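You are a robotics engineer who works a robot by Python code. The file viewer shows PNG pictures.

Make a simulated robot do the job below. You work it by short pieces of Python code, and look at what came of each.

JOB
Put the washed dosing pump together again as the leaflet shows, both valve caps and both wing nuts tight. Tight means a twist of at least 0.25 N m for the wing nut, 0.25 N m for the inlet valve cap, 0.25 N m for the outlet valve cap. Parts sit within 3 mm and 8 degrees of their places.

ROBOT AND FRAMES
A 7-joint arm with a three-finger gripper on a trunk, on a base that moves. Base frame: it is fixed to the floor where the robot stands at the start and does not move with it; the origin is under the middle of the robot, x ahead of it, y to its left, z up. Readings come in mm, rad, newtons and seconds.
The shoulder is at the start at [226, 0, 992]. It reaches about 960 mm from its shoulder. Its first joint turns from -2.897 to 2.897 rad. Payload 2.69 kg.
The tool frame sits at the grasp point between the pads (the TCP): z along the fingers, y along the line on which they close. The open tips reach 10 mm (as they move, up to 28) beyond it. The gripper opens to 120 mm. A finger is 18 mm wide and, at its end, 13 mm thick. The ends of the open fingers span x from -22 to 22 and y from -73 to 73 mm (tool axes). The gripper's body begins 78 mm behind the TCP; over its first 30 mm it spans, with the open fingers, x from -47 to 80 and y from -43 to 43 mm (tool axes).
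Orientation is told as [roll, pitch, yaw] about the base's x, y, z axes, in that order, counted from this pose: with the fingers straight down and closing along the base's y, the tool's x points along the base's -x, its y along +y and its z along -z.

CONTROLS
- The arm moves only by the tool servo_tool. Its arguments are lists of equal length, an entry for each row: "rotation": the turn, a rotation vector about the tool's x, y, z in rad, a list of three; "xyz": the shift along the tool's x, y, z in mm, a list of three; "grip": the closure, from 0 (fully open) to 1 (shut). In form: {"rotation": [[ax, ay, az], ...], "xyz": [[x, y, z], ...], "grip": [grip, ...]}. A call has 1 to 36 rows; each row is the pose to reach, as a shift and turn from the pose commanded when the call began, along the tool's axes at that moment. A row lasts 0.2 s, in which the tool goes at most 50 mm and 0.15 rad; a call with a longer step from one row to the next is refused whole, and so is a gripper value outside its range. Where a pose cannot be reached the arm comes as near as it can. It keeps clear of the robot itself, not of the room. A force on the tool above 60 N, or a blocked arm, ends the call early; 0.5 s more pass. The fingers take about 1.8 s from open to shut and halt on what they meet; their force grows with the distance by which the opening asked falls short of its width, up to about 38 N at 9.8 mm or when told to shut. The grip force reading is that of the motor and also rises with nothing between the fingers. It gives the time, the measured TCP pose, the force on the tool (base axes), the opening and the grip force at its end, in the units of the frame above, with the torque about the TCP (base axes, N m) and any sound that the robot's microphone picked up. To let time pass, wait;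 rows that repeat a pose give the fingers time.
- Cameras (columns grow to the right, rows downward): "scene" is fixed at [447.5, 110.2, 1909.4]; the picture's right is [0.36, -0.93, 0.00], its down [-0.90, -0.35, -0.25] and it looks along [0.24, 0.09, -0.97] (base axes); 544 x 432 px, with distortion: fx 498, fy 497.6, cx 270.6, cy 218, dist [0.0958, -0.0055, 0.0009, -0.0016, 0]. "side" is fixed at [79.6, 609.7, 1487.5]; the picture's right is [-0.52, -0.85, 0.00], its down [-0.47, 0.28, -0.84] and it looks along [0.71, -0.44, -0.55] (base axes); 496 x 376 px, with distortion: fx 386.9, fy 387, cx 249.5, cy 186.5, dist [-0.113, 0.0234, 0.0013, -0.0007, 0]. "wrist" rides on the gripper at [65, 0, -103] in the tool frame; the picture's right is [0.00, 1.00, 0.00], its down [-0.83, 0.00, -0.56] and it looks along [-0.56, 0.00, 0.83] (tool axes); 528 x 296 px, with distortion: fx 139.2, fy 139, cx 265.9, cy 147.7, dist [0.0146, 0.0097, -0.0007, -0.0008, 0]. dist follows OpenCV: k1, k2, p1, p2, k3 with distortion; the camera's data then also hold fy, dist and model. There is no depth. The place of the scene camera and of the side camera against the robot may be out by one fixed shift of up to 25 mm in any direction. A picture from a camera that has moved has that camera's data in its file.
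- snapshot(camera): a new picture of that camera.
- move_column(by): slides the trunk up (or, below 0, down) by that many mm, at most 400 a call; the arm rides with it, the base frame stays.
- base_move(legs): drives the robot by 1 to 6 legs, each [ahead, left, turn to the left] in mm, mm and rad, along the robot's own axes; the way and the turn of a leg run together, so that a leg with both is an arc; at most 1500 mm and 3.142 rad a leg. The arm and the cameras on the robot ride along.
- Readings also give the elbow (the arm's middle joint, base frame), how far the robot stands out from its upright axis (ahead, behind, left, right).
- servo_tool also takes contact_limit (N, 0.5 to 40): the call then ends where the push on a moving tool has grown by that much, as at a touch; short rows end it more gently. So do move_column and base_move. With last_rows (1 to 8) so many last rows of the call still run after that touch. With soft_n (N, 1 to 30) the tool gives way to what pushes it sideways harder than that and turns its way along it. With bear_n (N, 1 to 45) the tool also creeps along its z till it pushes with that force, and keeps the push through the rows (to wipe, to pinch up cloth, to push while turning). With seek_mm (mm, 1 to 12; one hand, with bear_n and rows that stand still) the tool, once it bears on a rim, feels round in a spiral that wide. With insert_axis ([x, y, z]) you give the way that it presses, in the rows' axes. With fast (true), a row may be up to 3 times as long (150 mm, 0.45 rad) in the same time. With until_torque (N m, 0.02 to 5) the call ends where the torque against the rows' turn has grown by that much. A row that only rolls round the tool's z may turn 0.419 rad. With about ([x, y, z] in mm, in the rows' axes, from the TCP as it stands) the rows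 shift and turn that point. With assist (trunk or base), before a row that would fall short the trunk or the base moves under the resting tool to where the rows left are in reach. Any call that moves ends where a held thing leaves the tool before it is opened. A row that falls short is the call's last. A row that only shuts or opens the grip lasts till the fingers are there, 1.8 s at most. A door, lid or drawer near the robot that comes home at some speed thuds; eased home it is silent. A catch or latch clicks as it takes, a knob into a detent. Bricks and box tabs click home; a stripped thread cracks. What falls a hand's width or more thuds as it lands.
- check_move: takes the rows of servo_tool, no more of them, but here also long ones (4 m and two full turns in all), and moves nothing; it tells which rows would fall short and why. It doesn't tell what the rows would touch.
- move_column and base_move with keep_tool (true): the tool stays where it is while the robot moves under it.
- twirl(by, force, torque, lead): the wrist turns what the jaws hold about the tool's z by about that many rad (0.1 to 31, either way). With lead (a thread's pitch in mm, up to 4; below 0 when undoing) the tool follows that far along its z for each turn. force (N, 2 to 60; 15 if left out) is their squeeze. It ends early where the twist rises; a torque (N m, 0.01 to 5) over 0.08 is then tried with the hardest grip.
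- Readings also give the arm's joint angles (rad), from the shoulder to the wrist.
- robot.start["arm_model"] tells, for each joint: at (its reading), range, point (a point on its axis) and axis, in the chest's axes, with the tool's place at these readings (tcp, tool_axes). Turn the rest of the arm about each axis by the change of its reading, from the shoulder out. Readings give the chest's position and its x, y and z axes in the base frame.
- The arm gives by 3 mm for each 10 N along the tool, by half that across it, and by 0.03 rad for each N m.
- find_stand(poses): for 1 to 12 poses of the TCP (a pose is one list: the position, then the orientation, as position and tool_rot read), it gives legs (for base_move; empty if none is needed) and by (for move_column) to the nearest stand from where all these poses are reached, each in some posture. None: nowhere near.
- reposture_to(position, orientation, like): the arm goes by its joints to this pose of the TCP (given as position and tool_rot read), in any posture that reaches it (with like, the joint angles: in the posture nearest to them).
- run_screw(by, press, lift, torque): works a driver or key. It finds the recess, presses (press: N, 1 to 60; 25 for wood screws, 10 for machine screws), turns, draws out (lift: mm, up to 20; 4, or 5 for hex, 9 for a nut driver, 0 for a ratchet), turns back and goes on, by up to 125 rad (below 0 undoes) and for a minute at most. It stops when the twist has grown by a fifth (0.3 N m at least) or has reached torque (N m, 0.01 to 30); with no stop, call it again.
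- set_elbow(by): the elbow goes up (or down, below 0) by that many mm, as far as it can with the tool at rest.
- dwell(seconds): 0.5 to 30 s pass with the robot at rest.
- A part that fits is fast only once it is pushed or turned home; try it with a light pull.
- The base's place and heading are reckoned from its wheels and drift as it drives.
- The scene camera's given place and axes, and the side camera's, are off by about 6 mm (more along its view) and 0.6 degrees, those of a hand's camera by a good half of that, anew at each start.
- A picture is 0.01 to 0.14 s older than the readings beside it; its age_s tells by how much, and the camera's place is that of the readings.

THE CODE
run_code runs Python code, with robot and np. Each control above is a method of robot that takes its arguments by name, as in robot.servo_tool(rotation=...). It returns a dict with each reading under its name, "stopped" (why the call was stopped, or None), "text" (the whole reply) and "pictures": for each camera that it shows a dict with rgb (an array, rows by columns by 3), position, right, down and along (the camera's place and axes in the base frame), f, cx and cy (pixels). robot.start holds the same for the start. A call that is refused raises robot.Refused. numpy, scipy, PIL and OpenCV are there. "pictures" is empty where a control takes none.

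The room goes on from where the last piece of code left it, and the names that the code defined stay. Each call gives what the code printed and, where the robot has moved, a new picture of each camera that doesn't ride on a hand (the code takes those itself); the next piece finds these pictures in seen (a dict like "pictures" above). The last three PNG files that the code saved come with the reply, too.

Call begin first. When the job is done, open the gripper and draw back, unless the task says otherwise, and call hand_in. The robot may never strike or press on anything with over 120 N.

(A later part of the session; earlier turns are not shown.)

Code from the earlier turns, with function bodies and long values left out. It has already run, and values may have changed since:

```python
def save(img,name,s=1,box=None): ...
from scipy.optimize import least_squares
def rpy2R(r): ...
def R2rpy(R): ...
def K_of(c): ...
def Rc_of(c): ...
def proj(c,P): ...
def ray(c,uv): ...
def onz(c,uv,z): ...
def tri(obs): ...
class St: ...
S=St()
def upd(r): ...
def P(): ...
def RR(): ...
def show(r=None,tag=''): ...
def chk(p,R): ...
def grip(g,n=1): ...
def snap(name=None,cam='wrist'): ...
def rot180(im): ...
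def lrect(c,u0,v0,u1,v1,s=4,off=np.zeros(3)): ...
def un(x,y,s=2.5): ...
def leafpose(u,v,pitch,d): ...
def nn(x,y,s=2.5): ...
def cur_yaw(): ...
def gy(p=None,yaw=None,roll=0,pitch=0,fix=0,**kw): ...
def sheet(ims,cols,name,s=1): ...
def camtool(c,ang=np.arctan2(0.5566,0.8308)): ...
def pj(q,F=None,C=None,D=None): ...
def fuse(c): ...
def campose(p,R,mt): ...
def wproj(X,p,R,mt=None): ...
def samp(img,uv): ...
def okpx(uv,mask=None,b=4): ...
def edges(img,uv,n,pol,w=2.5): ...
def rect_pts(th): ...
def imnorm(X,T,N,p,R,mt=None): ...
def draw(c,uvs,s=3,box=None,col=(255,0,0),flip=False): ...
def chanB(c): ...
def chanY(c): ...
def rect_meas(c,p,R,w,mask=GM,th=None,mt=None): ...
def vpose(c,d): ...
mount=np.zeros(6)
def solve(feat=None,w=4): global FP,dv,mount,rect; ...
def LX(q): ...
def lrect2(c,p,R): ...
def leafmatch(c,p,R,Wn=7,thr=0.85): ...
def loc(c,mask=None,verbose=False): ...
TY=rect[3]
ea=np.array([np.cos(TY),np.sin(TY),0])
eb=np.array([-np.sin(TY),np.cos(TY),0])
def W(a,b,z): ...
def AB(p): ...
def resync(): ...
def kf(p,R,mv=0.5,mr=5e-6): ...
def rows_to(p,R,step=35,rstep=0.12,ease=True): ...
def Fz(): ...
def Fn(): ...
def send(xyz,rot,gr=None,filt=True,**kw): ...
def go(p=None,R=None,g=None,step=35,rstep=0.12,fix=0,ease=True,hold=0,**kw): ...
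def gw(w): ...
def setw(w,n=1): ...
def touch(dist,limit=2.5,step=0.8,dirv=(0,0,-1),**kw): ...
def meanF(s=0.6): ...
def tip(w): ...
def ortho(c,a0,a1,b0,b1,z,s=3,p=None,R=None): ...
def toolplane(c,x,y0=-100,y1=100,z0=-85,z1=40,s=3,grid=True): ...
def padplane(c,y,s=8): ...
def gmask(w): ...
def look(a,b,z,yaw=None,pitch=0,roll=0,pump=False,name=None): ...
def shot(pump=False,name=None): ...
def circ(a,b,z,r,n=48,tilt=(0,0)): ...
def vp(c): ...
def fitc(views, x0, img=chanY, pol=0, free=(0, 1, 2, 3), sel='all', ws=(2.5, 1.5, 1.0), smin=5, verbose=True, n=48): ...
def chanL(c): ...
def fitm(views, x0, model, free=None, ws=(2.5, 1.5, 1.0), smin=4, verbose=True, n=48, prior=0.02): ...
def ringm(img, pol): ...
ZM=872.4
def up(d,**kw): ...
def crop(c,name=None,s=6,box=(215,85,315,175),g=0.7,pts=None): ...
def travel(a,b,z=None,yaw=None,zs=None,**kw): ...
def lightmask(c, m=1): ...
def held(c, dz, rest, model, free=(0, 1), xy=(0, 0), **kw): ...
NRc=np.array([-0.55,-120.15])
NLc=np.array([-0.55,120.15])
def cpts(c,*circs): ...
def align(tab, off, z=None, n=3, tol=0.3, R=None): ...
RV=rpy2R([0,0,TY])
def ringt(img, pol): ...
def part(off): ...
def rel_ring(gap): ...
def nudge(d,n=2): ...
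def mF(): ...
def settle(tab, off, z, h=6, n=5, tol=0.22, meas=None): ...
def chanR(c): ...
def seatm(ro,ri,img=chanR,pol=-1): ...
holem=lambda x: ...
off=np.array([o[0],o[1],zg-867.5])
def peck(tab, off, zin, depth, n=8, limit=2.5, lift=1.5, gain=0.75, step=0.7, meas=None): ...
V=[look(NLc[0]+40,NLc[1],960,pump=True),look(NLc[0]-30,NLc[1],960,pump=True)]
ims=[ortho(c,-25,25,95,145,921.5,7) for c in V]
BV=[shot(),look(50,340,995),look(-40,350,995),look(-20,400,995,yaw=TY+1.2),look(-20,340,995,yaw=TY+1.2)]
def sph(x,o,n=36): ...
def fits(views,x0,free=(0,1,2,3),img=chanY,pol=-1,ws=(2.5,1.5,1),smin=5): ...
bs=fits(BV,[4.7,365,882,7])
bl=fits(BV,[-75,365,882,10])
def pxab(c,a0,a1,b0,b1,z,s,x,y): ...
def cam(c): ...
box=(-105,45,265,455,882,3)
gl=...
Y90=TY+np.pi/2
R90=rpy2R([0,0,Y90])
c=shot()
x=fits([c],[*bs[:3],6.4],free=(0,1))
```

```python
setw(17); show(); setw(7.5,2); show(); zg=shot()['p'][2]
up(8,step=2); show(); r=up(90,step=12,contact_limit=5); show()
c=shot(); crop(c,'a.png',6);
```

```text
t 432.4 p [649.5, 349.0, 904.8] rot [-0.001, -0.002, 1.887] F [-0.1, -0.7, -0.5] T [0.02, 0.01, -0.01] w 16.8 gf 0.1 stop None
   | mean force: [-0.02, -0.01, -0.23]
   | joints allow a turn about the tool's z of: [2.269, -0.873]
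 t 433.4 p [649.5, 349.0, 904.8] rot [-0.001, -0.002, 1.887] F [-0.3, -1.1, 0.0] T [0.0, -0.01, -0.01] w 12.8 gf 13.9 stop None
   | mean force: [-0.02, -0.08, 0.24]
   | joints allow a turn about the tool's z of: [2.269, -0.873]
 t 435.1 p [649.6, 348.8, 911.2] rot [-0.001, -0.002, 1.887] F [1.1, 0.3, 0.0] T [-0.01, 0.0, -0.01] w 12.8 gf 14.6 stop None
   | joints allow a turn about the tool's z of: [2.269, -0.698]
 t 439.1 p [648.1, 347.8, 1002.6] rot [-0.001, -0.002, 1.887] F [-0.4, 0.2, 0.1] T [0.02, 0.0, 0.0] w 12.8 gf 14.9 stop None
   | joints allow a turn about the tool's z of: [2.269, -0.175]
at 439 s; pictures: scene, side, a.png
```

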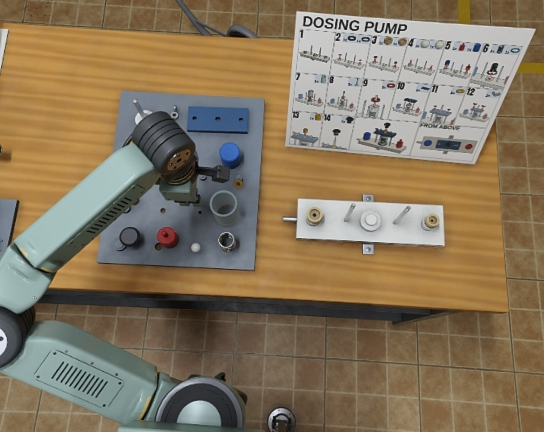

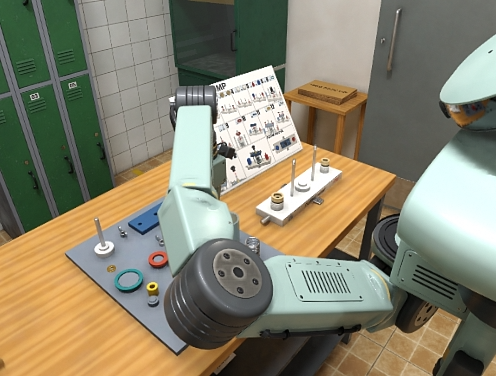

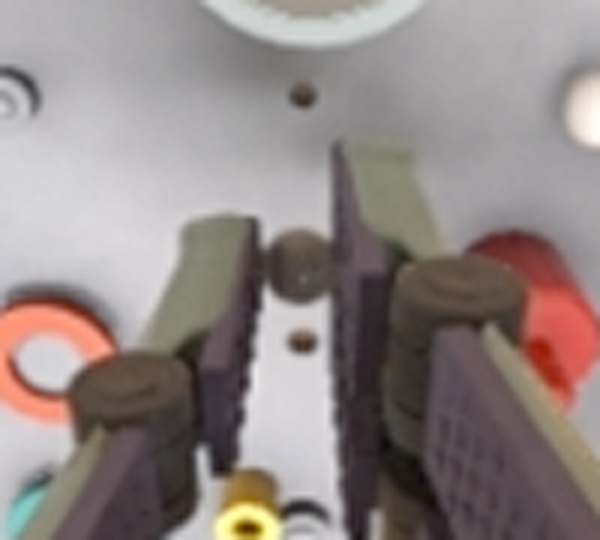

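```python
travel(NRc[0],NRc[1]-1.3,975); c=shot(True); c['mask']=lightmask(c,0); p,R=vp(c)
x=fits([c],[*AB(p+R@np.array([0,1.2,25.2])),7],free=(0,1),pol=1,img=chanB); off=R.T@(W(*x[:3])-p); print(off)
c=align(NRc+[0.2,-0.1],off,958,R=RV,tol=0.5)
hit=touch(12,limit=2,step=0.6); c,q=part(off); print(hit,'ball centre',q); show()
crop(c,'a.png',6);
```

```text
sphere [  -1.78 -120.37  950.75    7.  ] 17 0.21
[ 0.805  1.127 25.203]
  align: part [  -1.32 -121.77  932.73] err [0.97 1.52] rpy [ -1.3   2.8 317.5]
  align: part [  -0.03 -119.85  932.64] err [-0.32 -0.4 ] rpy [ -1.6   4.  316.6]
  align: part [   0.02 -119.84  932.65] err [-0.37 -0.41] rpy [ -1.3   5.2 316.5]
  align: part [  -1.47 -119.91  932.91] err [ 1.12 -0.34] rpy [ -2.    2.7 317.3]
True ball centre [  -0.682 -120.827  924.001]
 t 452.7 p [794.0, -116.8, 949.3] rot [-0.002, 0.002, 0.315] F [0.5, -0.6, 0.7] T [-0.02, 0.05, 0.01] w 12.8 gf 14.3 stop stopped in row 18: the force on the tool changed by as much as was asked; the commanded pose now lies on the row's line, as far along as the tool got
   | joints allow a turn about the tool's z of: [1.396, -4.712]
   | stopped in row 18: the force on the tool changed by as much as was asked; the commanded pose now lies on the row's line, as far along as the tool got
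at 453 s; pictures: scene, side, a.png
```

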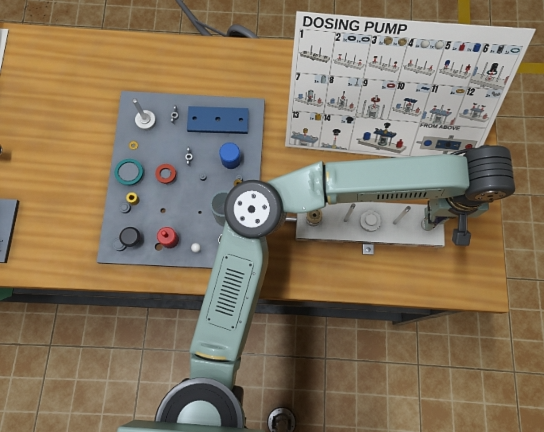

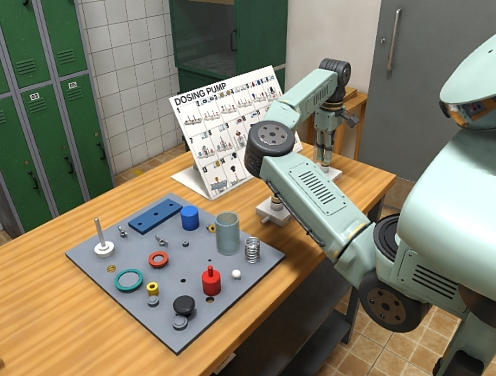

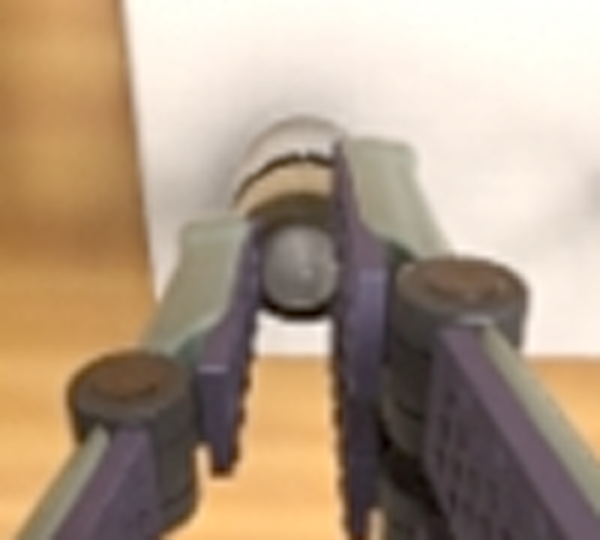

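```python
nudge((0,0,1.2),1); setw(19); up(12,step=4); setw(60)
V=[look(NRc[0]+40,NRc[1],965,pump=True),look(NRc[0]-30,NRc[1],965,pump=True)]
for v in V: v['mask']=lightmask(v,2)
fits(V,[*NRc,922,7],img=chanB)
ims=[ortho(c,-25,25,-145,-95,921.5,7) for c in V]
setw(34); travel(bl[0],bl[1],1000)
print(chk(W(bl[0],bl[1],1000),[0,0,Y90]),'|',chk(W(bl[0],bl[1],904),[0,0,Y90]),'|',chk(W(bl[0],bl[1],904),[0,0,TY+1.2])); show(); print(S.r['elbow'])
sheet(ims,2,'a.png')
```

```text
sphere [  -0.84 -120.37  923.54    6.43] 72 0.24
every row is in reach | every row is in reach | every row is in reach
 t 467.3 p [572.9, 324.2, 1000.6] rot [0.003, 0.0, 0.316] F [-0.3, 0.2, 0.4] T [0.0, 0.0, -0.01] w 34.1 gf 0.0 stop None
   | joints allow a turn about the tool's z of: [0.873, -0.349]
[282.7, 505.3, 1120.7]
at 467 s; pictures: scene, side, a.png
```

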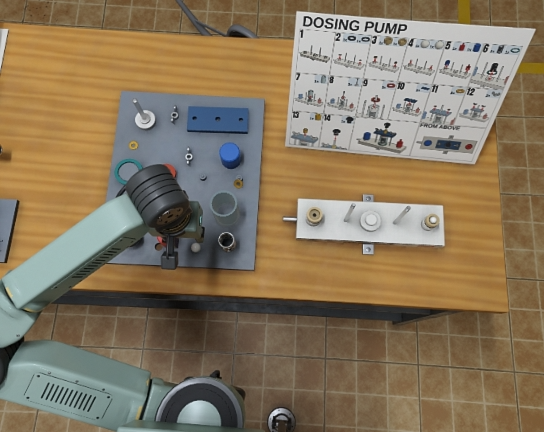

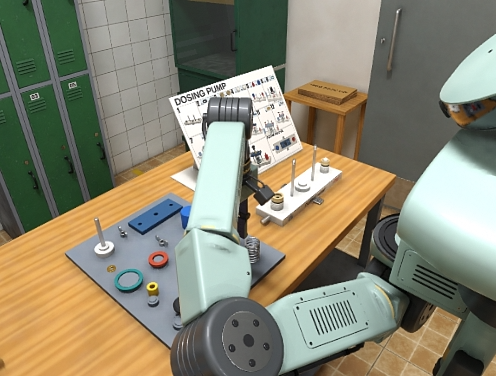

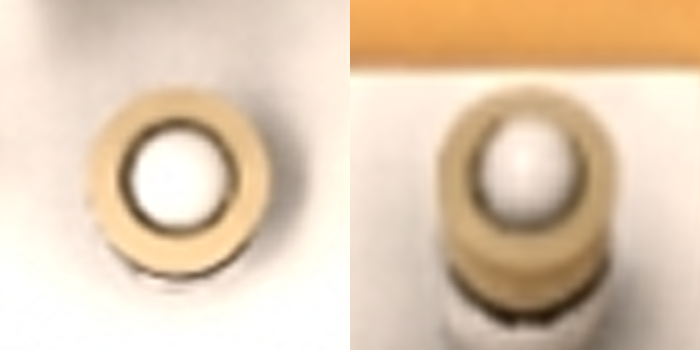

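```python
gy(W(bl[0]+1,bl[1],1000),Y90)
r=go(W(bl[0]+1,bl[1],940),R90,step=8,contact_limit=4); c=shot(); c['mask']=lightmask(c); x=fits([c],[*bl[:2],881.6,9.6],free=(0,1))
r=go(W(x[0]+1.2,x[1],905.8),R90,step=4,contact_limit=4); assert not r['stopped']; print(AB(shot()['p']))
setw(24); setw(14,2); show(); zg=shot()['p'][2]
up(8,step=2); r=up(90,step=12,contact_limit=5); show(); assert S.r['gripper_width']>17
travel(NLc[0],NLc[1]-1.2,975); c=shot(True); c['mask']=lightmask(c,0); p,R=vp(c)
x=fits([c],[*AB(p+R@np.array([0,1.2,zg-881.6])),10],free=(0,1),pol=1,img=chanB); off=R.T@(W(*x[:3])-p); print(off)
crop(c,'a.png',6);
```

```text
sphere [-75.07 364.53 881.6    9.6 ] 34 0.36
[-74.319 364.357 905.877]
 t 479.3 p [572.1, 322.6, 906.2] rot [-0.003, 0.0, 1.892] F [0.2, -0.2, 0.1] T [-0.04, 0.01, 0.01] w 19.6 gf 15.2 stop None
   | mean force: [-0.06, 0.35, 0.19]
   | joints allow a turn about the tool's z of: [2.443, -0.698]
 t 484.9 p [573.1, 323.0, 1003.3] rot [-0.003, 0.0, 1.89] F [-0.7, 0.4, -0.6] T [-0.02, 0.01, -0.03] w 19.6 gf 15.9 stop None
   | joints allow a turn about the tool's z of: [2.443, 0.0]
sphere [ -1.77 119.59 947.94  10.  ] 14 0.2
[ 0.22   0.808 24.226]
at 492 s; pictures: scene, side, a.png
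```

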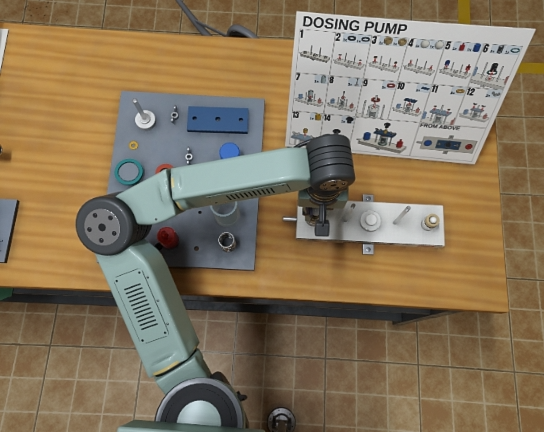

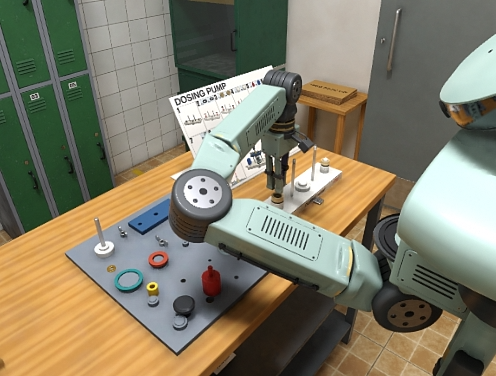

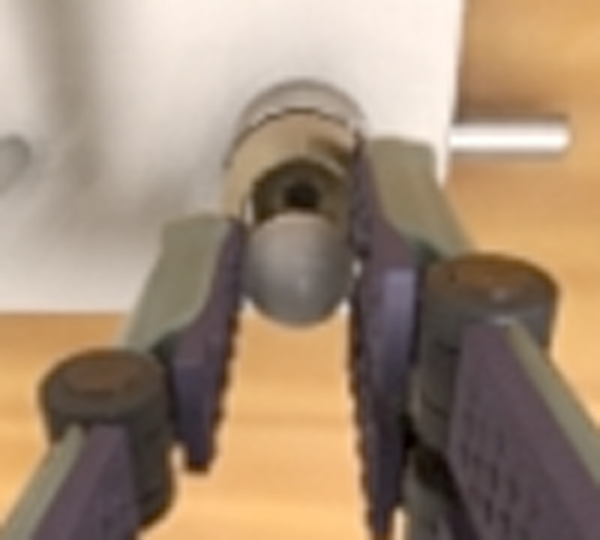

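```python
c=align(NLc+[-0.4,0],off,957,R=RV,tol=0.6)
hit=touch(12,limit=2,step=0.6); c,q=part(off); print(hit,'ball centre',q)
assert hit and q[2]<927.5 and np.linalg.norm(q[:2]-NLc)<2.5
nudge((0,0,1.2),1); setw(26); up(14,step=4); setw(64)
V=[look(NLc[0]+40,NLc[1],970,pump=True),look(NLc[0]-30,NLc[1],970,pump=True)]
for v in V: v['mask']=lightmask(v,2)
fits(V,[*NLc,925,10],img=chanB)
ims=[ortho(c,-25,25,95,145,921.5,7) for c in V]
setw(70); travel(123,308,975)
BC=[shot(),look(165,312,975),look(95,320,1000)]
travel(-59,423,985,zs=1010)
RC=[shot(),look(-15,423,985),look(-70,435,985)]
ims+=[ortho(c,93,153,278,338,920,350/60)[:350,:350] for c in BC]+[ortho(c,-89,-29,393,453,917,350/60)[:350,:350] for c in RC]
sheet(ims,4,'a.png')
```

```text
align: part [ -1.56 119.61 932.12] err [0.61 0.54] rpy [  0.3  -1.6 318.4]
  align: part [ -1.39 119.58 932.3 ] err [0.44 0.57] rpy [  0.2  -0.6 318.5]
  align: part [  0.28 119.53 932.23] err [-1.23  0.62] rpy [  0.    1.2 311.8]
  align: part [ -0.99 120.36 932.25] err [ 0.04 -0.21] rpy [  0.4   1.  309.6]
True ball centre [ -0.933 120.347 925.073]
sphere [ -2.65 119.82 925.58   9.49] 71 0.18
at 520 s; pictures: scene, side, a.png
```

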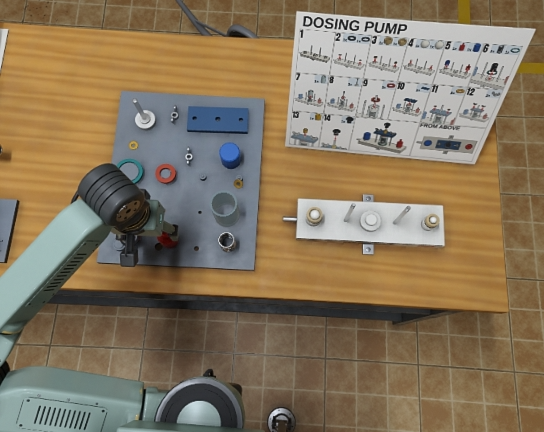

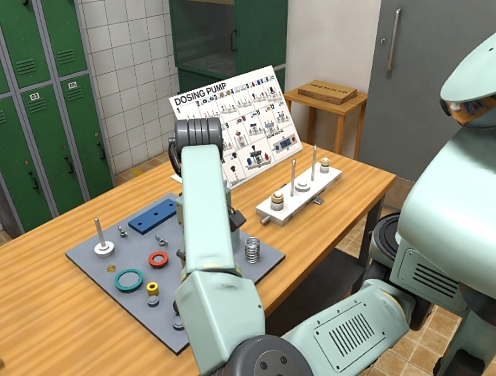

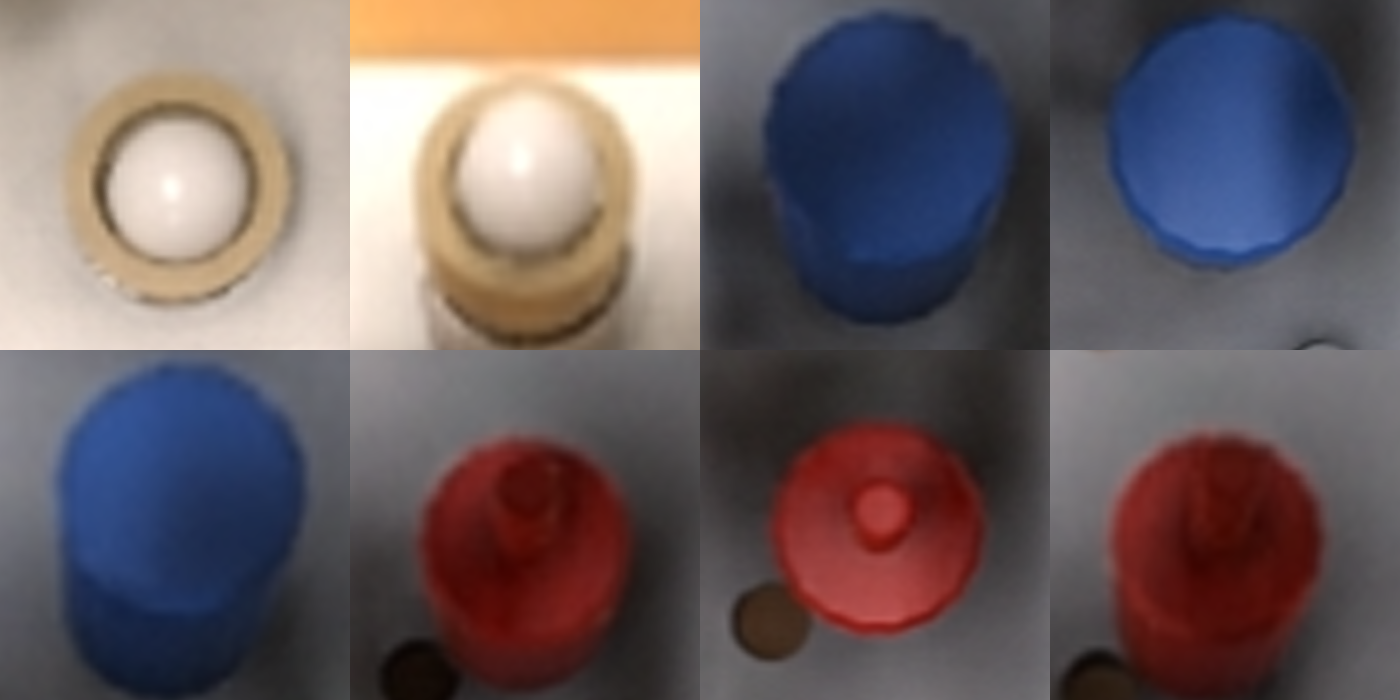

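```python
def chanBl(c):
    if 'Bl' not in c: f=c['rgb'].astype(float); c['Bl']=150*(f[...,2]-f[...,0])/(f[...,2]+f[...,0]+30)
    return c['Bl']
def chanRd(c):
    if 'Rd' not in c: f=c['rgb'].astype(float); c['Rd']=150*(f[...,0]-f[...,1])/(f[...,1]+f[...,0]+30)
    return c['Rd']
def cylm(img,pol=-1): # a,b,z0,h,r
    return lambda x:[(x[0],x[1],x[2]+x[3],x[4],'far',pol,img),(x[0],x[1],x[2],x[4],'near',pol,img)]
for v in BC+RC: v['mask']=lightmask(v,2)
bc=fitm(BC,[128,307,ZM,47,21],cylm(chanBl),free=(0,1,3,4),ws=(4,2,1.5,1))
rc=fitm(RC,[-59,422.5,ZM,42,18],cylm(chanRd),free=(0,1,3,4),ws=(4,2,1.5,1))
sheet([draw(c,cpts(c,(x[0],x[1],x[2],x[4]),(x[0],x[1],x[2]+x[3],x[4])),5,(225,50,305,150)) for c,x in ((BC[0],bc),(BC[2],bc),(RC[0],rc),(RC[2],rc))],4,'a.png')
print(S.r['elbow'])
```

```text
fit [130.94 306.36 872.4   43.78  21.51] n 138 med 0.22
fit [-57.71 422.53 872.4   30.19  19.77] n 140 med 0.29
[226.2, 498.8, 1108.9]
at 520 s; pictures: a.png
```

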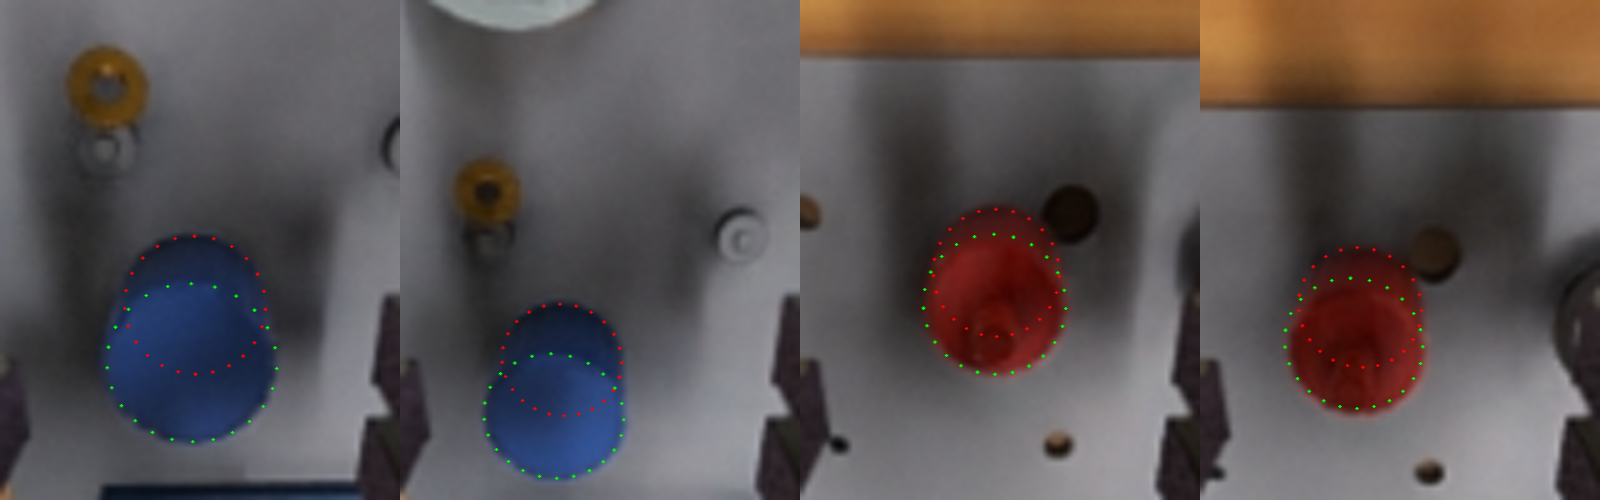

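```python
setw(52); go(W(-58.3,421.6,985),RV); r=go(W(-58.3,421.6,945),RV,step=8,contact_limit=4); assert not r['stopped']
r=go(W(-58.3,421.6,914),RV,step=4,contact_limit=4); assert not r['stopped']
c=shot(); ims=[crop(c,None,5,(220,85,310,175))]; print(AB(c['p']))
setw(43); setw(33,2); show(); setw(26,2); show(); c=shot(); zg=c['p'][2]; print(zg)
up(8,step=2); r=up(70,step=12,contact_limit=5); show()
travel(NRc[0],NRc[1]-1,1000,zs=1060); c=shot(True); ims.append(crop(c,None,5,(220,85,310,175))); sheet(ims,2,'a.png')
```

```text
[-57.977 422.079 914.406]
 t 528.2 p [571.0, 383.0, 915.5] rot [0.007, -0.001, 0.314] F [-0.7, -0.5, 0.0] T [0.03, -0.02, 0.0] w 36.6 gf 10.3 stop None
   | mean force: [0.34, -0.03, 0.38]
   | joints allow a turn about the tool's z of: [0.698, -1.047]
 t 529.0 p [571.0, 383.0, 915.5] rot [0.007, -0.001, 0.314] F [0.1, 1.1, 0.0] T [-0.02, 0.01, -0.01] w 36.6 gf 35.6 stop None
   | mean force: [-0.31, -0.08, 0.08]
   | joints allow a turn about the tool's z of: [0.698, -1.047]
914.3826602781563
 t 534.2 p [571.0, 382.3, 993.4] rot [0.007, -0.001, 0.314] F [0.2, 0.3, 1.5] T [-0.04, -0.03, -0.04] w 36.6 gf 36.3 stop None
   | joints allow a turn about the tool's z of: [0.698, -0.349]
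at 542 s; pictures: scene, side, a.png
```

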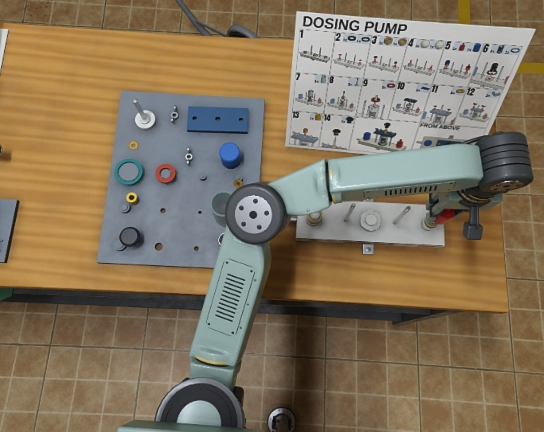

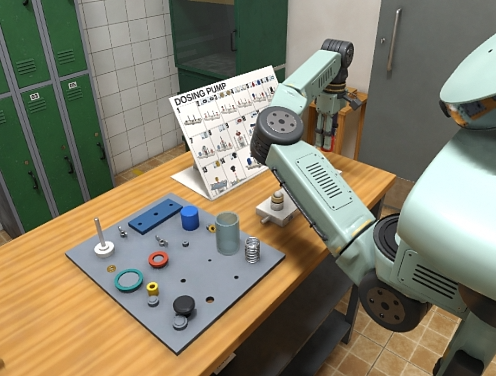

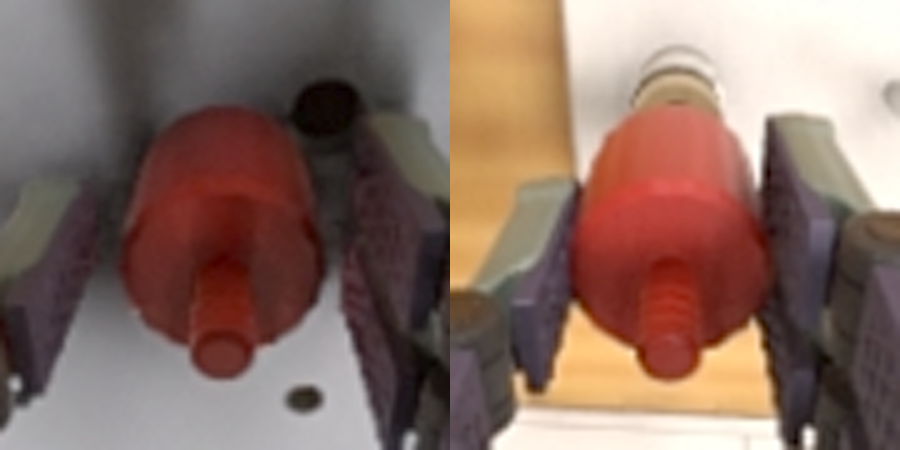

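```python
def chanG(c):
    if 'G' not in c: c['G']=c['rgb'][...,1].astype(float)
    return c['G']
o,x=held(c,zg-ZM,[38,18.6],cylm(chanG,1),free=(0,1,3),smin=10); print(o)
o2,x2=held(c,zg-ZM,[38,18.6],cylm(chanRd,-1),free=(0,1,3),smin=10); print(o2)
ims=[crop(c,None,5,(220,85,310,175),pts=cpts(c,(*x[:3],x[4]),(x[0],x[1],x[2]+x[3],x[4])))]
off=np.array([0.1,1.0,zg-ZM])
YP=TY+np.pi; RP=rpy2R([0,0,YP])
gy(W(NRc[0],NRc[1]+1,1000),YP,fix=1); show()
c=align(NRc,off,935+off[2],R=RP,tol=0.5)
ims.append(crop(c,None,5,(220,85,310,175))); sheet(ims,2,'a.png')
```

```text
fit [  -0.34 -120.99  958.42   38.73   18.6 ] n 28 med 0.1
[ 0.705  0.558 41.981]
fit [  -0.16 -120.9   958.42   37.48   18.6 ] n 28 med 0.16
[ 0.519  0.64  41.981]
 t 551.0 p [792.7, -115.6, 1000.9] rot [-0.005, -0.001, -2.819] F [0.9, -0.3, -0.8] T [0.01, -0.04, 0.02] w 36.6 gf 36.4 stop None
   | joints allow a turn about the tool's z of: [4.538, -1.571]
  align: part [  -1.1  -119.47  934.2 ] err [ 0.55 -0.68] rpy [   -1.9    -1.3 -2821.4]
  align: part [   0.14 -120.45  934.17] err [-0.69  0.3 ] rpy [   -2.2    -3.2 -2822.2]
  align: part [  -1.17 -119.71  934.85] err [ 0.62 -0.44] rpy [   -1.9    -1.  -2822.3]
  align: part [  -0.08 -119.77  934.66] err [-0.47 -0.38] rpy [   -2.5    -1.2 -2822.3]
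at 554 s; pictures: scene, side, a.png
```

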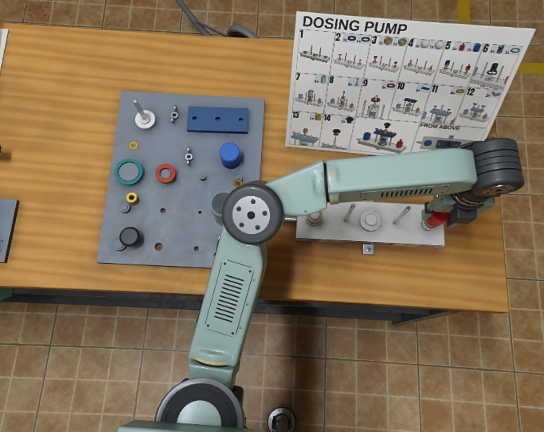

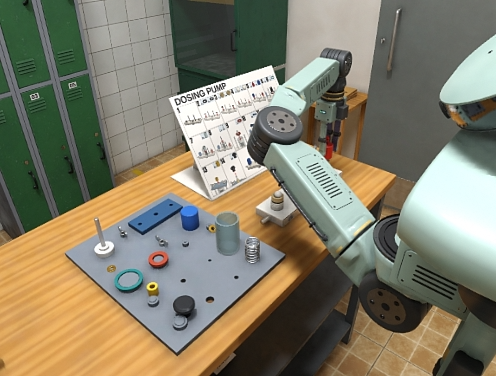

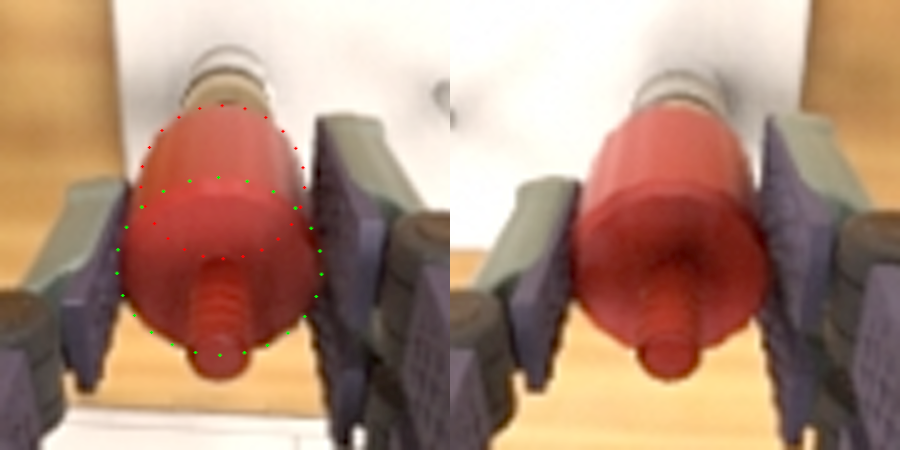

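```python
off=np.array([0.4,0.7,zg-ZM])
def align(tab,off,z=None,n=3,tol=0.4,R=None,gain=0.6):
    R=S.CR if R is None else R
    if z is not None: go([S.C[0],S.C[1],z],R,hold=1,step=10)
    for i in range(n+1):
        c=shot(True); pt=AB(c['p']+c['Rr']@off); e=np.array(tab)-pt[:2]
        print('  align: part',pt.round(2),'err',e.round(2),'rpy',(R2rpy(c['Rr'])*1000).round(1))
        if np.linalg.norm(e)<tol or i==n: break
        g=0.9 if np.linalg.norm(e)>1.5 else gain
        go(S.C+g*(e[0]*ea+e[1]*eb),R,hold=1,filt=False)
    return c
hit=touch(11,limit=2.5,step=1); c,q=part(off); print(hit,q)
nudge((0.5*(NRc[0]-q[0]),0.5*(NRc[1]-q[1]),0),1)
hit=touch(15,limit=2.5,step=0.8); c,q=part(off); print(hit,q)
if not hit:
    nudge((0.5*(NRc[0]-q[0]),0.5*(NRc[1]-q[1]),0),1)
    hit=touch(18,limit=2.5,step=0.7); c,q=part(off); print(hit,q)
show(); crop(c,'a.png',5,(220,85,310,175));
```

```text
False [   1.171 -120.428  924.253]
False [  -0.817 -120.851  909.788]
True [  -0.282 -120.415  901.537]
 t 565.2 p [792.3, -115.8, 943.8] rot [0.003, 0.0, -2.824] F [-1.5, 1.6, -0.3] T [-0.17, -0.09, 0.03] w 36.6 gf 36.4 stop stopped in row 14: the force on the tool changed by as much as was asked; the commanded pose now lies on the row's line, as far along as the tool got
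   | joints allow a turn about the tool's z of: [4.538, -1.571]
   | stopped in row 14: the force on the tool changed by as much as was asked; the commanded pose now lies on the row's line, as far along as the tool got
at 565 s; pictures: scene, side, a.png
```

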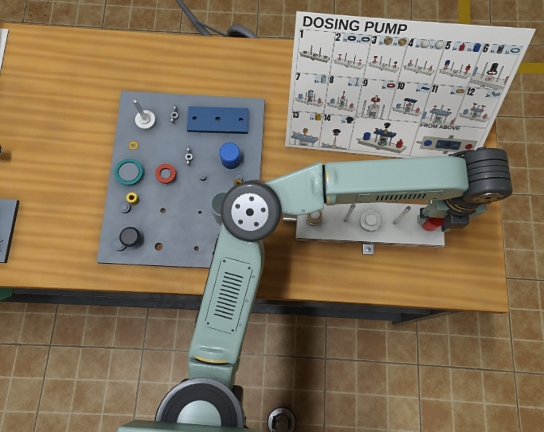

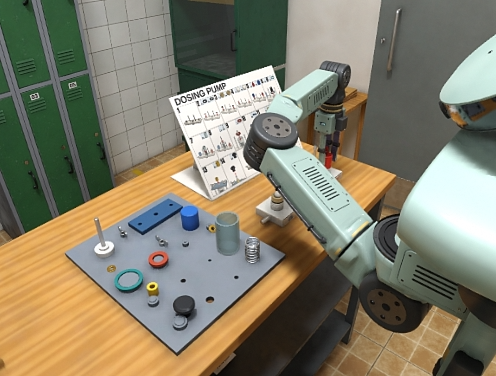

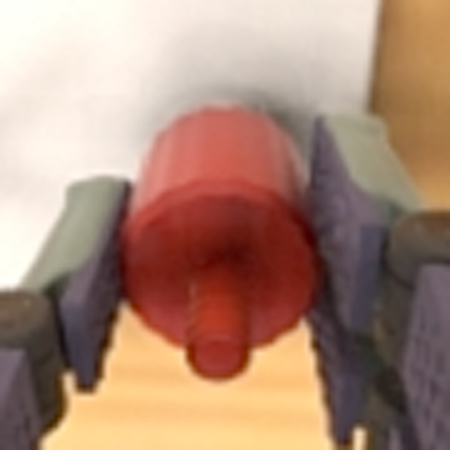

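```python
def Tq():
    t=np.array(S.r['wrist_torque']); return np.array([t@ea,t@eb,t[2]])
for i in range(4):
    nudge((0,0,-0.7),1); f=mF(); c,q=part(off); print(f,Tq(),q,R2rpy(c['Rr'])[:2]*1000)
    if f[2]>5: break
show()
```

```text
[0.153 0.213 2.52 ] [-0.126 -0.033 -0.03 ] [  -0.34  -120.373  901.653] [3.73  0.046]
[-0.524 -0.187  2.72 ] [-0.158 -0.001  0.01 ] [  -0.339 -120.398  901.658] [3.722 0.052]
[ 0.766 -0.038  4.27 ] [-0.316 -0.002  0.   ] [  -0.413 -120.357  901.704] [3.76  0.162]
[1.059 0.476 6.9  ] [-0.051  0.006 -0.03 ] [  -0.26  -120.377  901.56 ] [3.866 0.206]
 t 568.0 p [792.2, -115.8, 943.8] rot [0.005, 0.0, -2.824] F [0.7, 1.5, 6.5] T [-0.05, -0.01, -0.03] w 36.6 gf 36.4 stop None
   | mean force: [0.86, 0.78, 6.9]
   | joints allow a turn about the tool's z of: [4.538, -1.571]
at 568 s; pictures: scene, side
```

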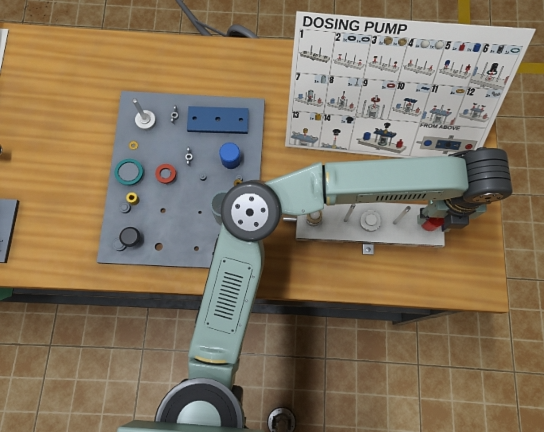

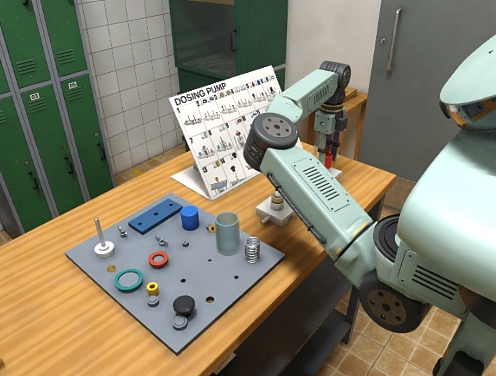

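```python
def turn(ang,lead=2.5,tq=0.2,st=0.15,**kw):
    n=int(np.ceil(abs(ang)/st)); y0=cur_yaw()
    rot=[[0,0,float(ang*(i+1)/n)] for i in range(n)]; xyz=[[0,0,float(lead*r_[2]/2/np.pi)] for r_ in rot]
    if tq: kw['until_torque']=tq
    r=send(xyz,rot,filt=False,**kw)
    S.yaw=y0-ang*(0.5 if r['stopped'] else 1); cur_yaw()
    return r
def rep(off):
    c=shot(); p,R=fuse(c); q=AB(p+R@off); f=np.array(S.r['wrist_force'])
    print('yaw %.2f'%(cur_yaw()-TY),'part',q.round(2),'F',np.array([f@ea,f@eb,f[2]]).round(1),'T',Tq().round(2),'w',S.r['gripper_width'],(S.r['stopped'] or '')[:90], [l for l in S.r['text'].split('\n') if 'sound' in l or 'heard' in l])
    return c,q
for i in range(4):
    r=turn(1.08); c,q=rep(off)
    if r['stopped'] or Fn()>15: break
```

```text
yaw 2.07 part [  -1.68 -120.64  900.87] F [-0.7 -0.8  6. ] T [-0.    0.02  0.  ] w 36.6  []
yaw 0.99 part [  -1.64 -118.51  901.07] F [ 4.8 -2.2  5.6] T [0.01 0.09 0.04] w 36.6  []
yaw -0.09 part [  -0.53 -119.03  900.24] F [ 4.3 -4.   7.3] T [-0.01 -0.02  0.05] w 36.6  []
yaw -1.17 part [   0.14 -120.22  900.1 ] F [ 4.  -2.8  7.3] T [-0.24 -0.21  0.07] w 36.6  []
at 576 s; pictures: scene, side
```

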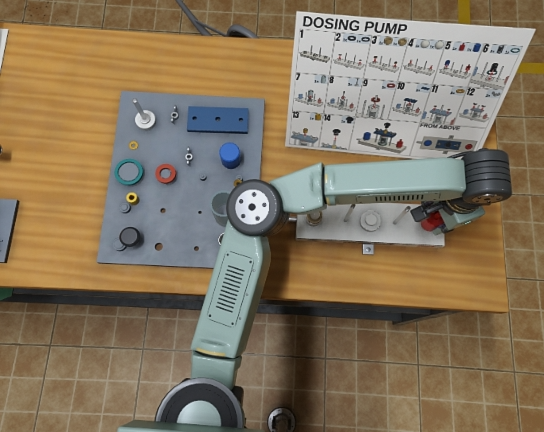

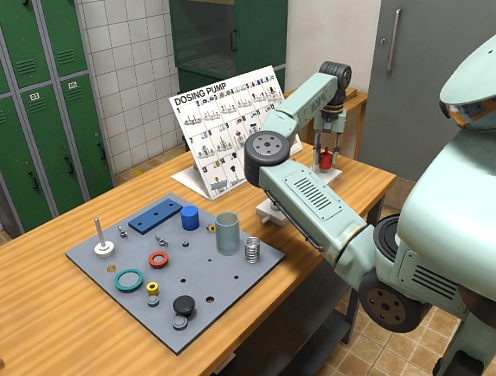

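```python
nudge((0,0,3.8),3); print('pull',mF()); rep(off)
nudge((0,0,-1.5),2); print(mF())
def regrip(tab,z,wopen,wgrip,yaw):
    setw(wopen); resync()
    r=gy(W(tab[0],tab[1],z),yaw,fix=1,rstep=0.14); assert not r['stopped']
    setw(wopen-6); setw(wgrip,2); print('  regrip F',mF(),'w',S.r['gripper_width'],'gf',S.r['gripper_force'])
def relax(fz=3.0,n=2):
    # shift the command so that side force vanishes and the push is fz
    for i in range(n):
        send([[0,0,0]]*3,[[0,0,0]]*3,filt=False); f=mF()
        if np.linalg.norm(f[:2])<2 and abs(f[2]-fz)<2: break
        nudge((f[0]/8,f[1]/8,(f[2]-fz)/3.6),1)
regrip(NRc,942,48,25,TY+4.4); relax(); rep(off)
for i in range(5):
    r=turn(1.1,2.3); c,q=rep(off)
    if r['stopped'] or Fn()>15: break
    if np.linalg.norm(S.r['wrist_force'][:2])>4: relax()
```

```text
pull [ 2.941 -2.922 -1.2  ]
yaw -1.17 part [   0.17 -120.18  900.08] F [ 3.  -3.6 -1.7] T [-0.22 -0.17  0.  ] w 36.6  []
[ 0.42  -2.365  0.51 ]
  regrip F [-0.66  -0.122  0.23 ] w 36.6 gf 37.7
yaw 4.39 part [  -0.1  -120.28  899.36] F [-1.1 -0.7  1.6] T [ 0.04  0.08 -0.01] w 36.6  []
yaw 3.30 part [  -1.2  -120.82  900.25] F [-0.9  1.4  3.7] T [0.02 0.07 0.01] w 36.6  []
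yaw 2.20 part [  -1.24 -119.75  899.78] F [-0.2  2.7  3.6] T [0.01 0.05 0.03] w 36.6  []
yaw 1.11 part [  -1.34 -120.17  898.53] F [1.9 2.2 3.5] T [-0.02  0.05  0.03] w 36.6  []
yaw 0.01 part [  -0.42 -120.26  898.37] F [ 2.3 -0.4  5.9] T [0.02 0.1  0.03] w 36.6  []
yaw -1.10 part [  -0.09 -119.69  897.78] F [-0.5  2.1  4.6] T [0.01 0.01 0.05] w 36.6  []
at 606 s; pictures: scene, side
```

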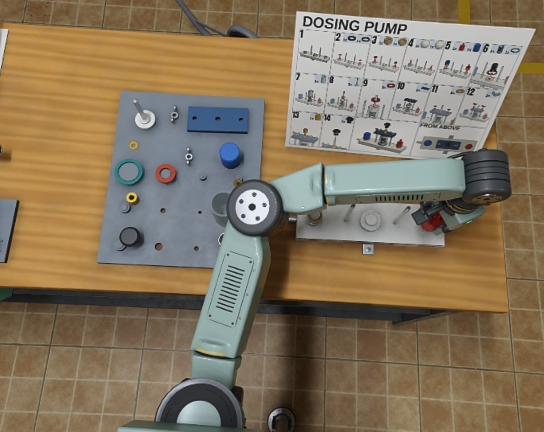

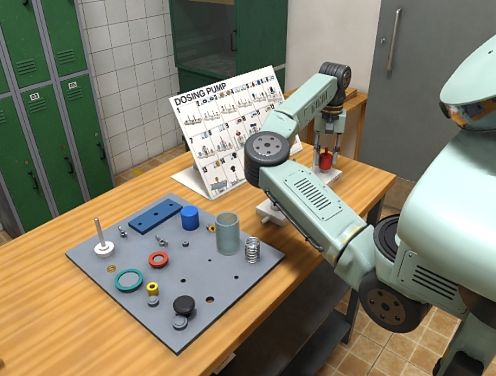

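```python
def stroke(tab,z,wopen,wgrip,off,y0=4.4,y1=-1.1,lead=2.1,tq=0.13,st=0.06,seg=1.85):
    regrip(tab,z,wopen,wgrip,TY+y0); relax(); c,q=rep(off)
    while cur_yaw()-TY>y1+0.05:
        r=turn(min(seg,cur_yaw()-TY-y1),lead,tq,st); c,q=rep(off)
        if r['stopped'] or Fn()>15: return True
        if np.linalg.norm(S.r['wrist_force'][:2])>4 or abs(Fz()-3)>4: relax()
    return False
print(stroke(NRc,940,48,25,off)); show()
```

```text
regrip F [-1.672  0.775 -0.06 ] w 36.9 gf 37.9
yaw 4.39 part [  -0.81 -120.02  898.18] F [ 1.  -1.2  2.7] T [-0.01  0.   -0.02] w 36.9  []
yaw 2.55 part [  -1.16 -121.45  897.23] F [-0.5  3.2 -0.3] T [0.03 0.01 0.03] w 36.9  []
yaw 0.70 part [  -0.84 -119.96  896.89] F [-3.3  0.5  0. ] T [-0.01 -0.28  0.04] w 36.9  []
yaw -1.10 part [  -0.79 -119.89  895.89] F [-0.1 -0.6  2.8] T [0.02 0.   0.04] w 36.9  []
False
 t 644.2 p [792.1, -115.3, 938.0] rot [-0.002, 0.0, -0.788] F [0.1, -0.6, 2.8] T [0.02, 0.01, 0.04] w 36.9 gf 37.8 stop None
   | joints allow a turn about the tool's z of: [0.175, -5.76]
at 644 s; pictures: scene, side
```

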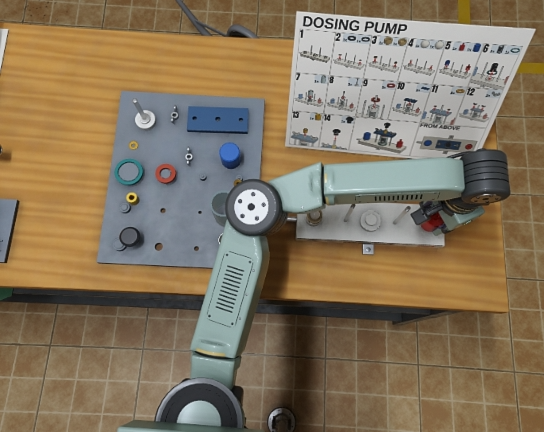

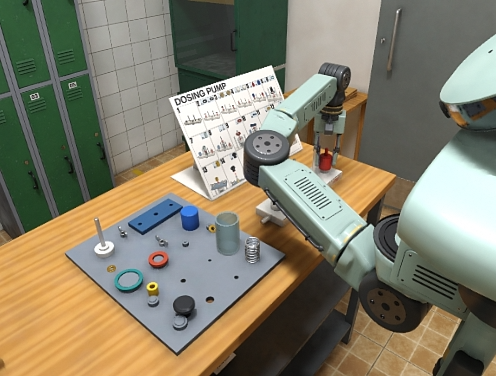

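```python
z=938
for k in range(2):
    done=stroke(NRc,z,48,25,off,lead=2.5); z-=2.2
    if done: break
print(done); show()
```

```text
regrip F [-1.587  0.81   0.04 ] w 36.9 gf 37.6
yaw 4.40 part [  -0.49 -120.    895.32] F [0.8 0.4 3. ] T [ 0.07  0.1  -0.03] w 36.9  []
yaw 2.55 part [  -0.68 -121.69  895.66] F [ 1.  -3.   2.5] T [-0.   -0.01  0.04] w 36.9  []
yaw 1.12 part [  -0.99 -120.26  895.03] F [ 1.4 -0.2  0.2] T [-0.    0.09 -0.04] w 36.9 stopped in row 25: the torque grew by the amount asked; the commanded pose is now the meas []
True
 t 675.1 p [792.6, -115.8, 937.9] rot [-0.007, -0.002, 1.435] F [1.4, 0.2, 0.2] T [-0.03, 0.09, -0.04] w 36.9 gf 37.6 stop stopped in row 25: the torque grew by the amount asked; the commanded pose is now the measured one
   | joints allow a turn about the tool's z of: [2.443, -3.491]
   | stopped in row 25: the torque grew by the amount asked; the commanded pose is now the measured one
at 675 s; pictures: scene, side
```

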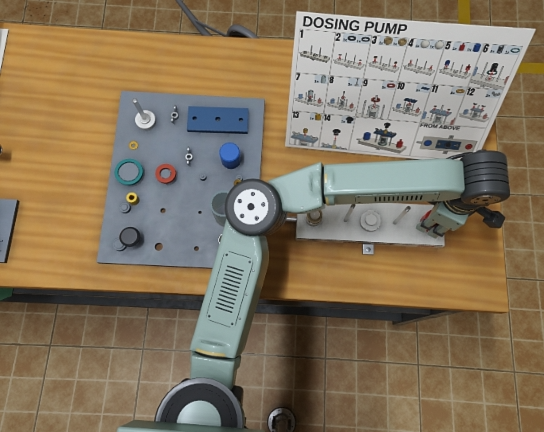

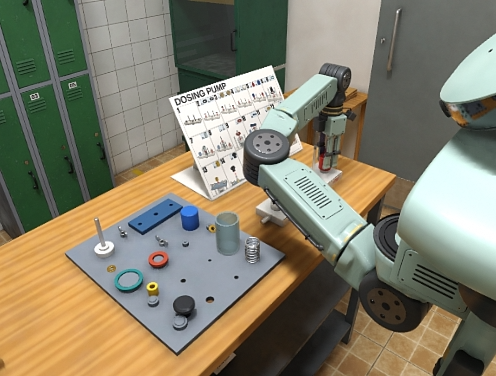

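```python
def mT(n=3):
    ts=[]
    for i in range(n):
        send([[0,0,0]],[[0,0,0]],filt=False); ts.append(S.r['wrist_torque'][2])
    return float(np.mean(ts))
def extra(): 
    known=('time','position','tool_rot','wrist_force','wrist_torque','gripper_width','gripper_force','joint angles','elbow','trunk travel','robot x','stands out','chest','joints allow','mean force')
    return [l for l in S.r['text'].split('\n') if not l.startswith(known)]
def tighten(target=0.42,st=0.02,n=40,lead=2.5):
    for i in range(n):
        send([[0,0,lead*st/6.28]]*2,[[0,0,st]]*2,filt=False); ex=extra(); t1=S.r['wrist_torque'][2]; t=mT(2)
        print('  yaw %.3f T %.2f %.2f'%(cur_yaw()-TY,t1,t),'F',S.r['wrist_force'],'w',S.r['gripper_width'],ex)
        if t>target: return True
    return False
print(tighten(n=22))
```

```text
yaw 1.107 T 0.09 0.07 F [-0.3, -0.6, -0.7] w 36.9 []
  yaw 1.087 T 0.13 0.06 F [-0.6, 0.4, 0.0] w 36.9 []
  yaw 1.064 T 0.12 0.08 F [0.0, -0.3, -0.8] w 36.9 []
  yaw 1.049 T 0.12 0.06 F [-0.1, -0.8, -0.6] w 36.9 []
  yaw 1.024 T 0.10 0.03 F [-0.6, 0.0, 0.2] w 36.9 []
  yaw 1.007 T 0.17 0.08 F [-0.3, -0.9, 0.2] w 36.9 []
  yaw 0.985 T 0.18 0.09 F [0.1, 0.4, 0.8] w 36.9 []
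  yaw 0.969 T 0.12 0.08 F [1.2, 0.4, 0.1] w 36.9 []
  yaw 0.945 T 0.12 0.08 F [0.2, 0.0, -1.0] w 36.9 []
  yaw 0.926 T 0.17 0.11 F [-0.4, -0.1, -0.6] w 36.9 []
  yaw 0.907 T 0.16 0.12 F [-0.9, -0.5, -0.1] w 36.9 []
  yaw 0.888 T 0.21 0.08 F [0.2, 0.1, 1.4] w 36.9 []
  yaw 0.864 T 0.15 0.12 F [-0.2, 0.0, 0.0] w 36.9 []
  yaw 0.846 T 0.16 0.16 F [1.3, 1.0, -0.6] w 36.9 []
  yaw 0.824 T 0.26 0.11 F [0.9, 0.0, -0.5] w 36.9 []
  yaw 0.809 T 0.18 0.08 F [0.5, -0.5, -0.4] w 36.9 []
  yaw 0.783 T 0.10 0.05 F [-1.9, 0.2, -0.5] w 36.9 []
  yaw 0.766 T 0.18 0.18 F [-1.7, 0.7, 1.0] w 36.9 []
  yaw 0.746 T 0.29 0.11 F [-1.5, 0.5, 0.1] w 36.9 []
  yaw 0.728 T 0.20 0.17 F [-0.9, 0.3, -0.7] w 36.9 []
  yaw 0.707 T 0.27 0.09 F [-1.5, 0.9, -0.2] w 36.9 []
  yaw 0.689 T 0.20 0.12 F [-3.4, -0.5, 1.0] w 36.9 []
False
at 700 s; pictures: scene, side
```

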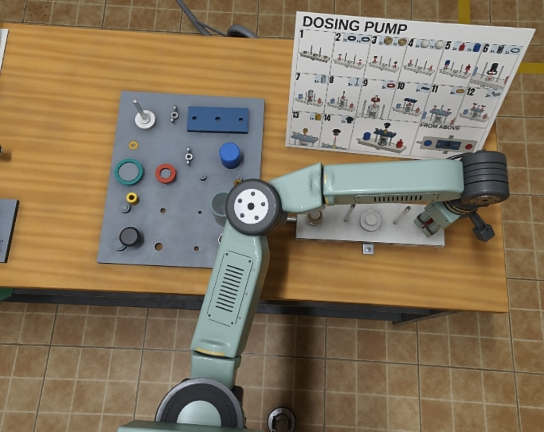

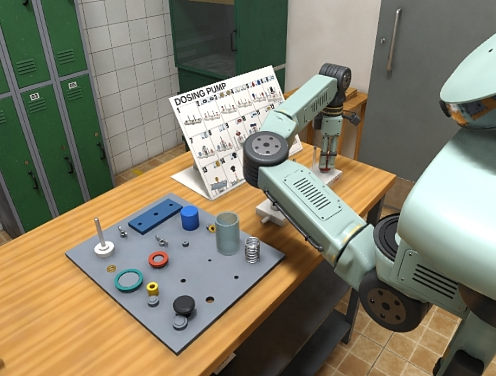

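```python
relax(2); c0=shot(); t0=mT(3); print('base',t0)
r=turn(1.2,2.5,0.32,0.04); show(); c1,q=rep(off)
sheet([crop(c0,None,7,(230,95,300,170),g=1),crop(c1,None,7,(230,95,300,170),g=1)],2,'a.png')
```

```text
base 0.08666666666666667
 t 704.0 p [792.3, -116.0, 937.9] rot [-0.01, -0.001, 0.967] F [-0.9, 0.2, 0.3] T [-0.03, 0.16, -0.05] w 36.9 gf 37.8 stop stopped in row 3: the torque grew by the amount asked; the commanded pose is now the measured one
   | joints allow a turn about the tool's z of: [2.094, -4.014]
   | stopped in row 3: the torque grew by the amount asked; the commanded pose is now the measured one
yaw 0.65 part [  -1.45 -120.24  894.91] F [-0.8  0.5  0.3] T [ 0.02  0.16 -0.05] w 36.9 stopped in row 3: the torque grew by the amount asked; the commanded pose is now the measu []
at 704 s; pictures: scene, side, a.png
```

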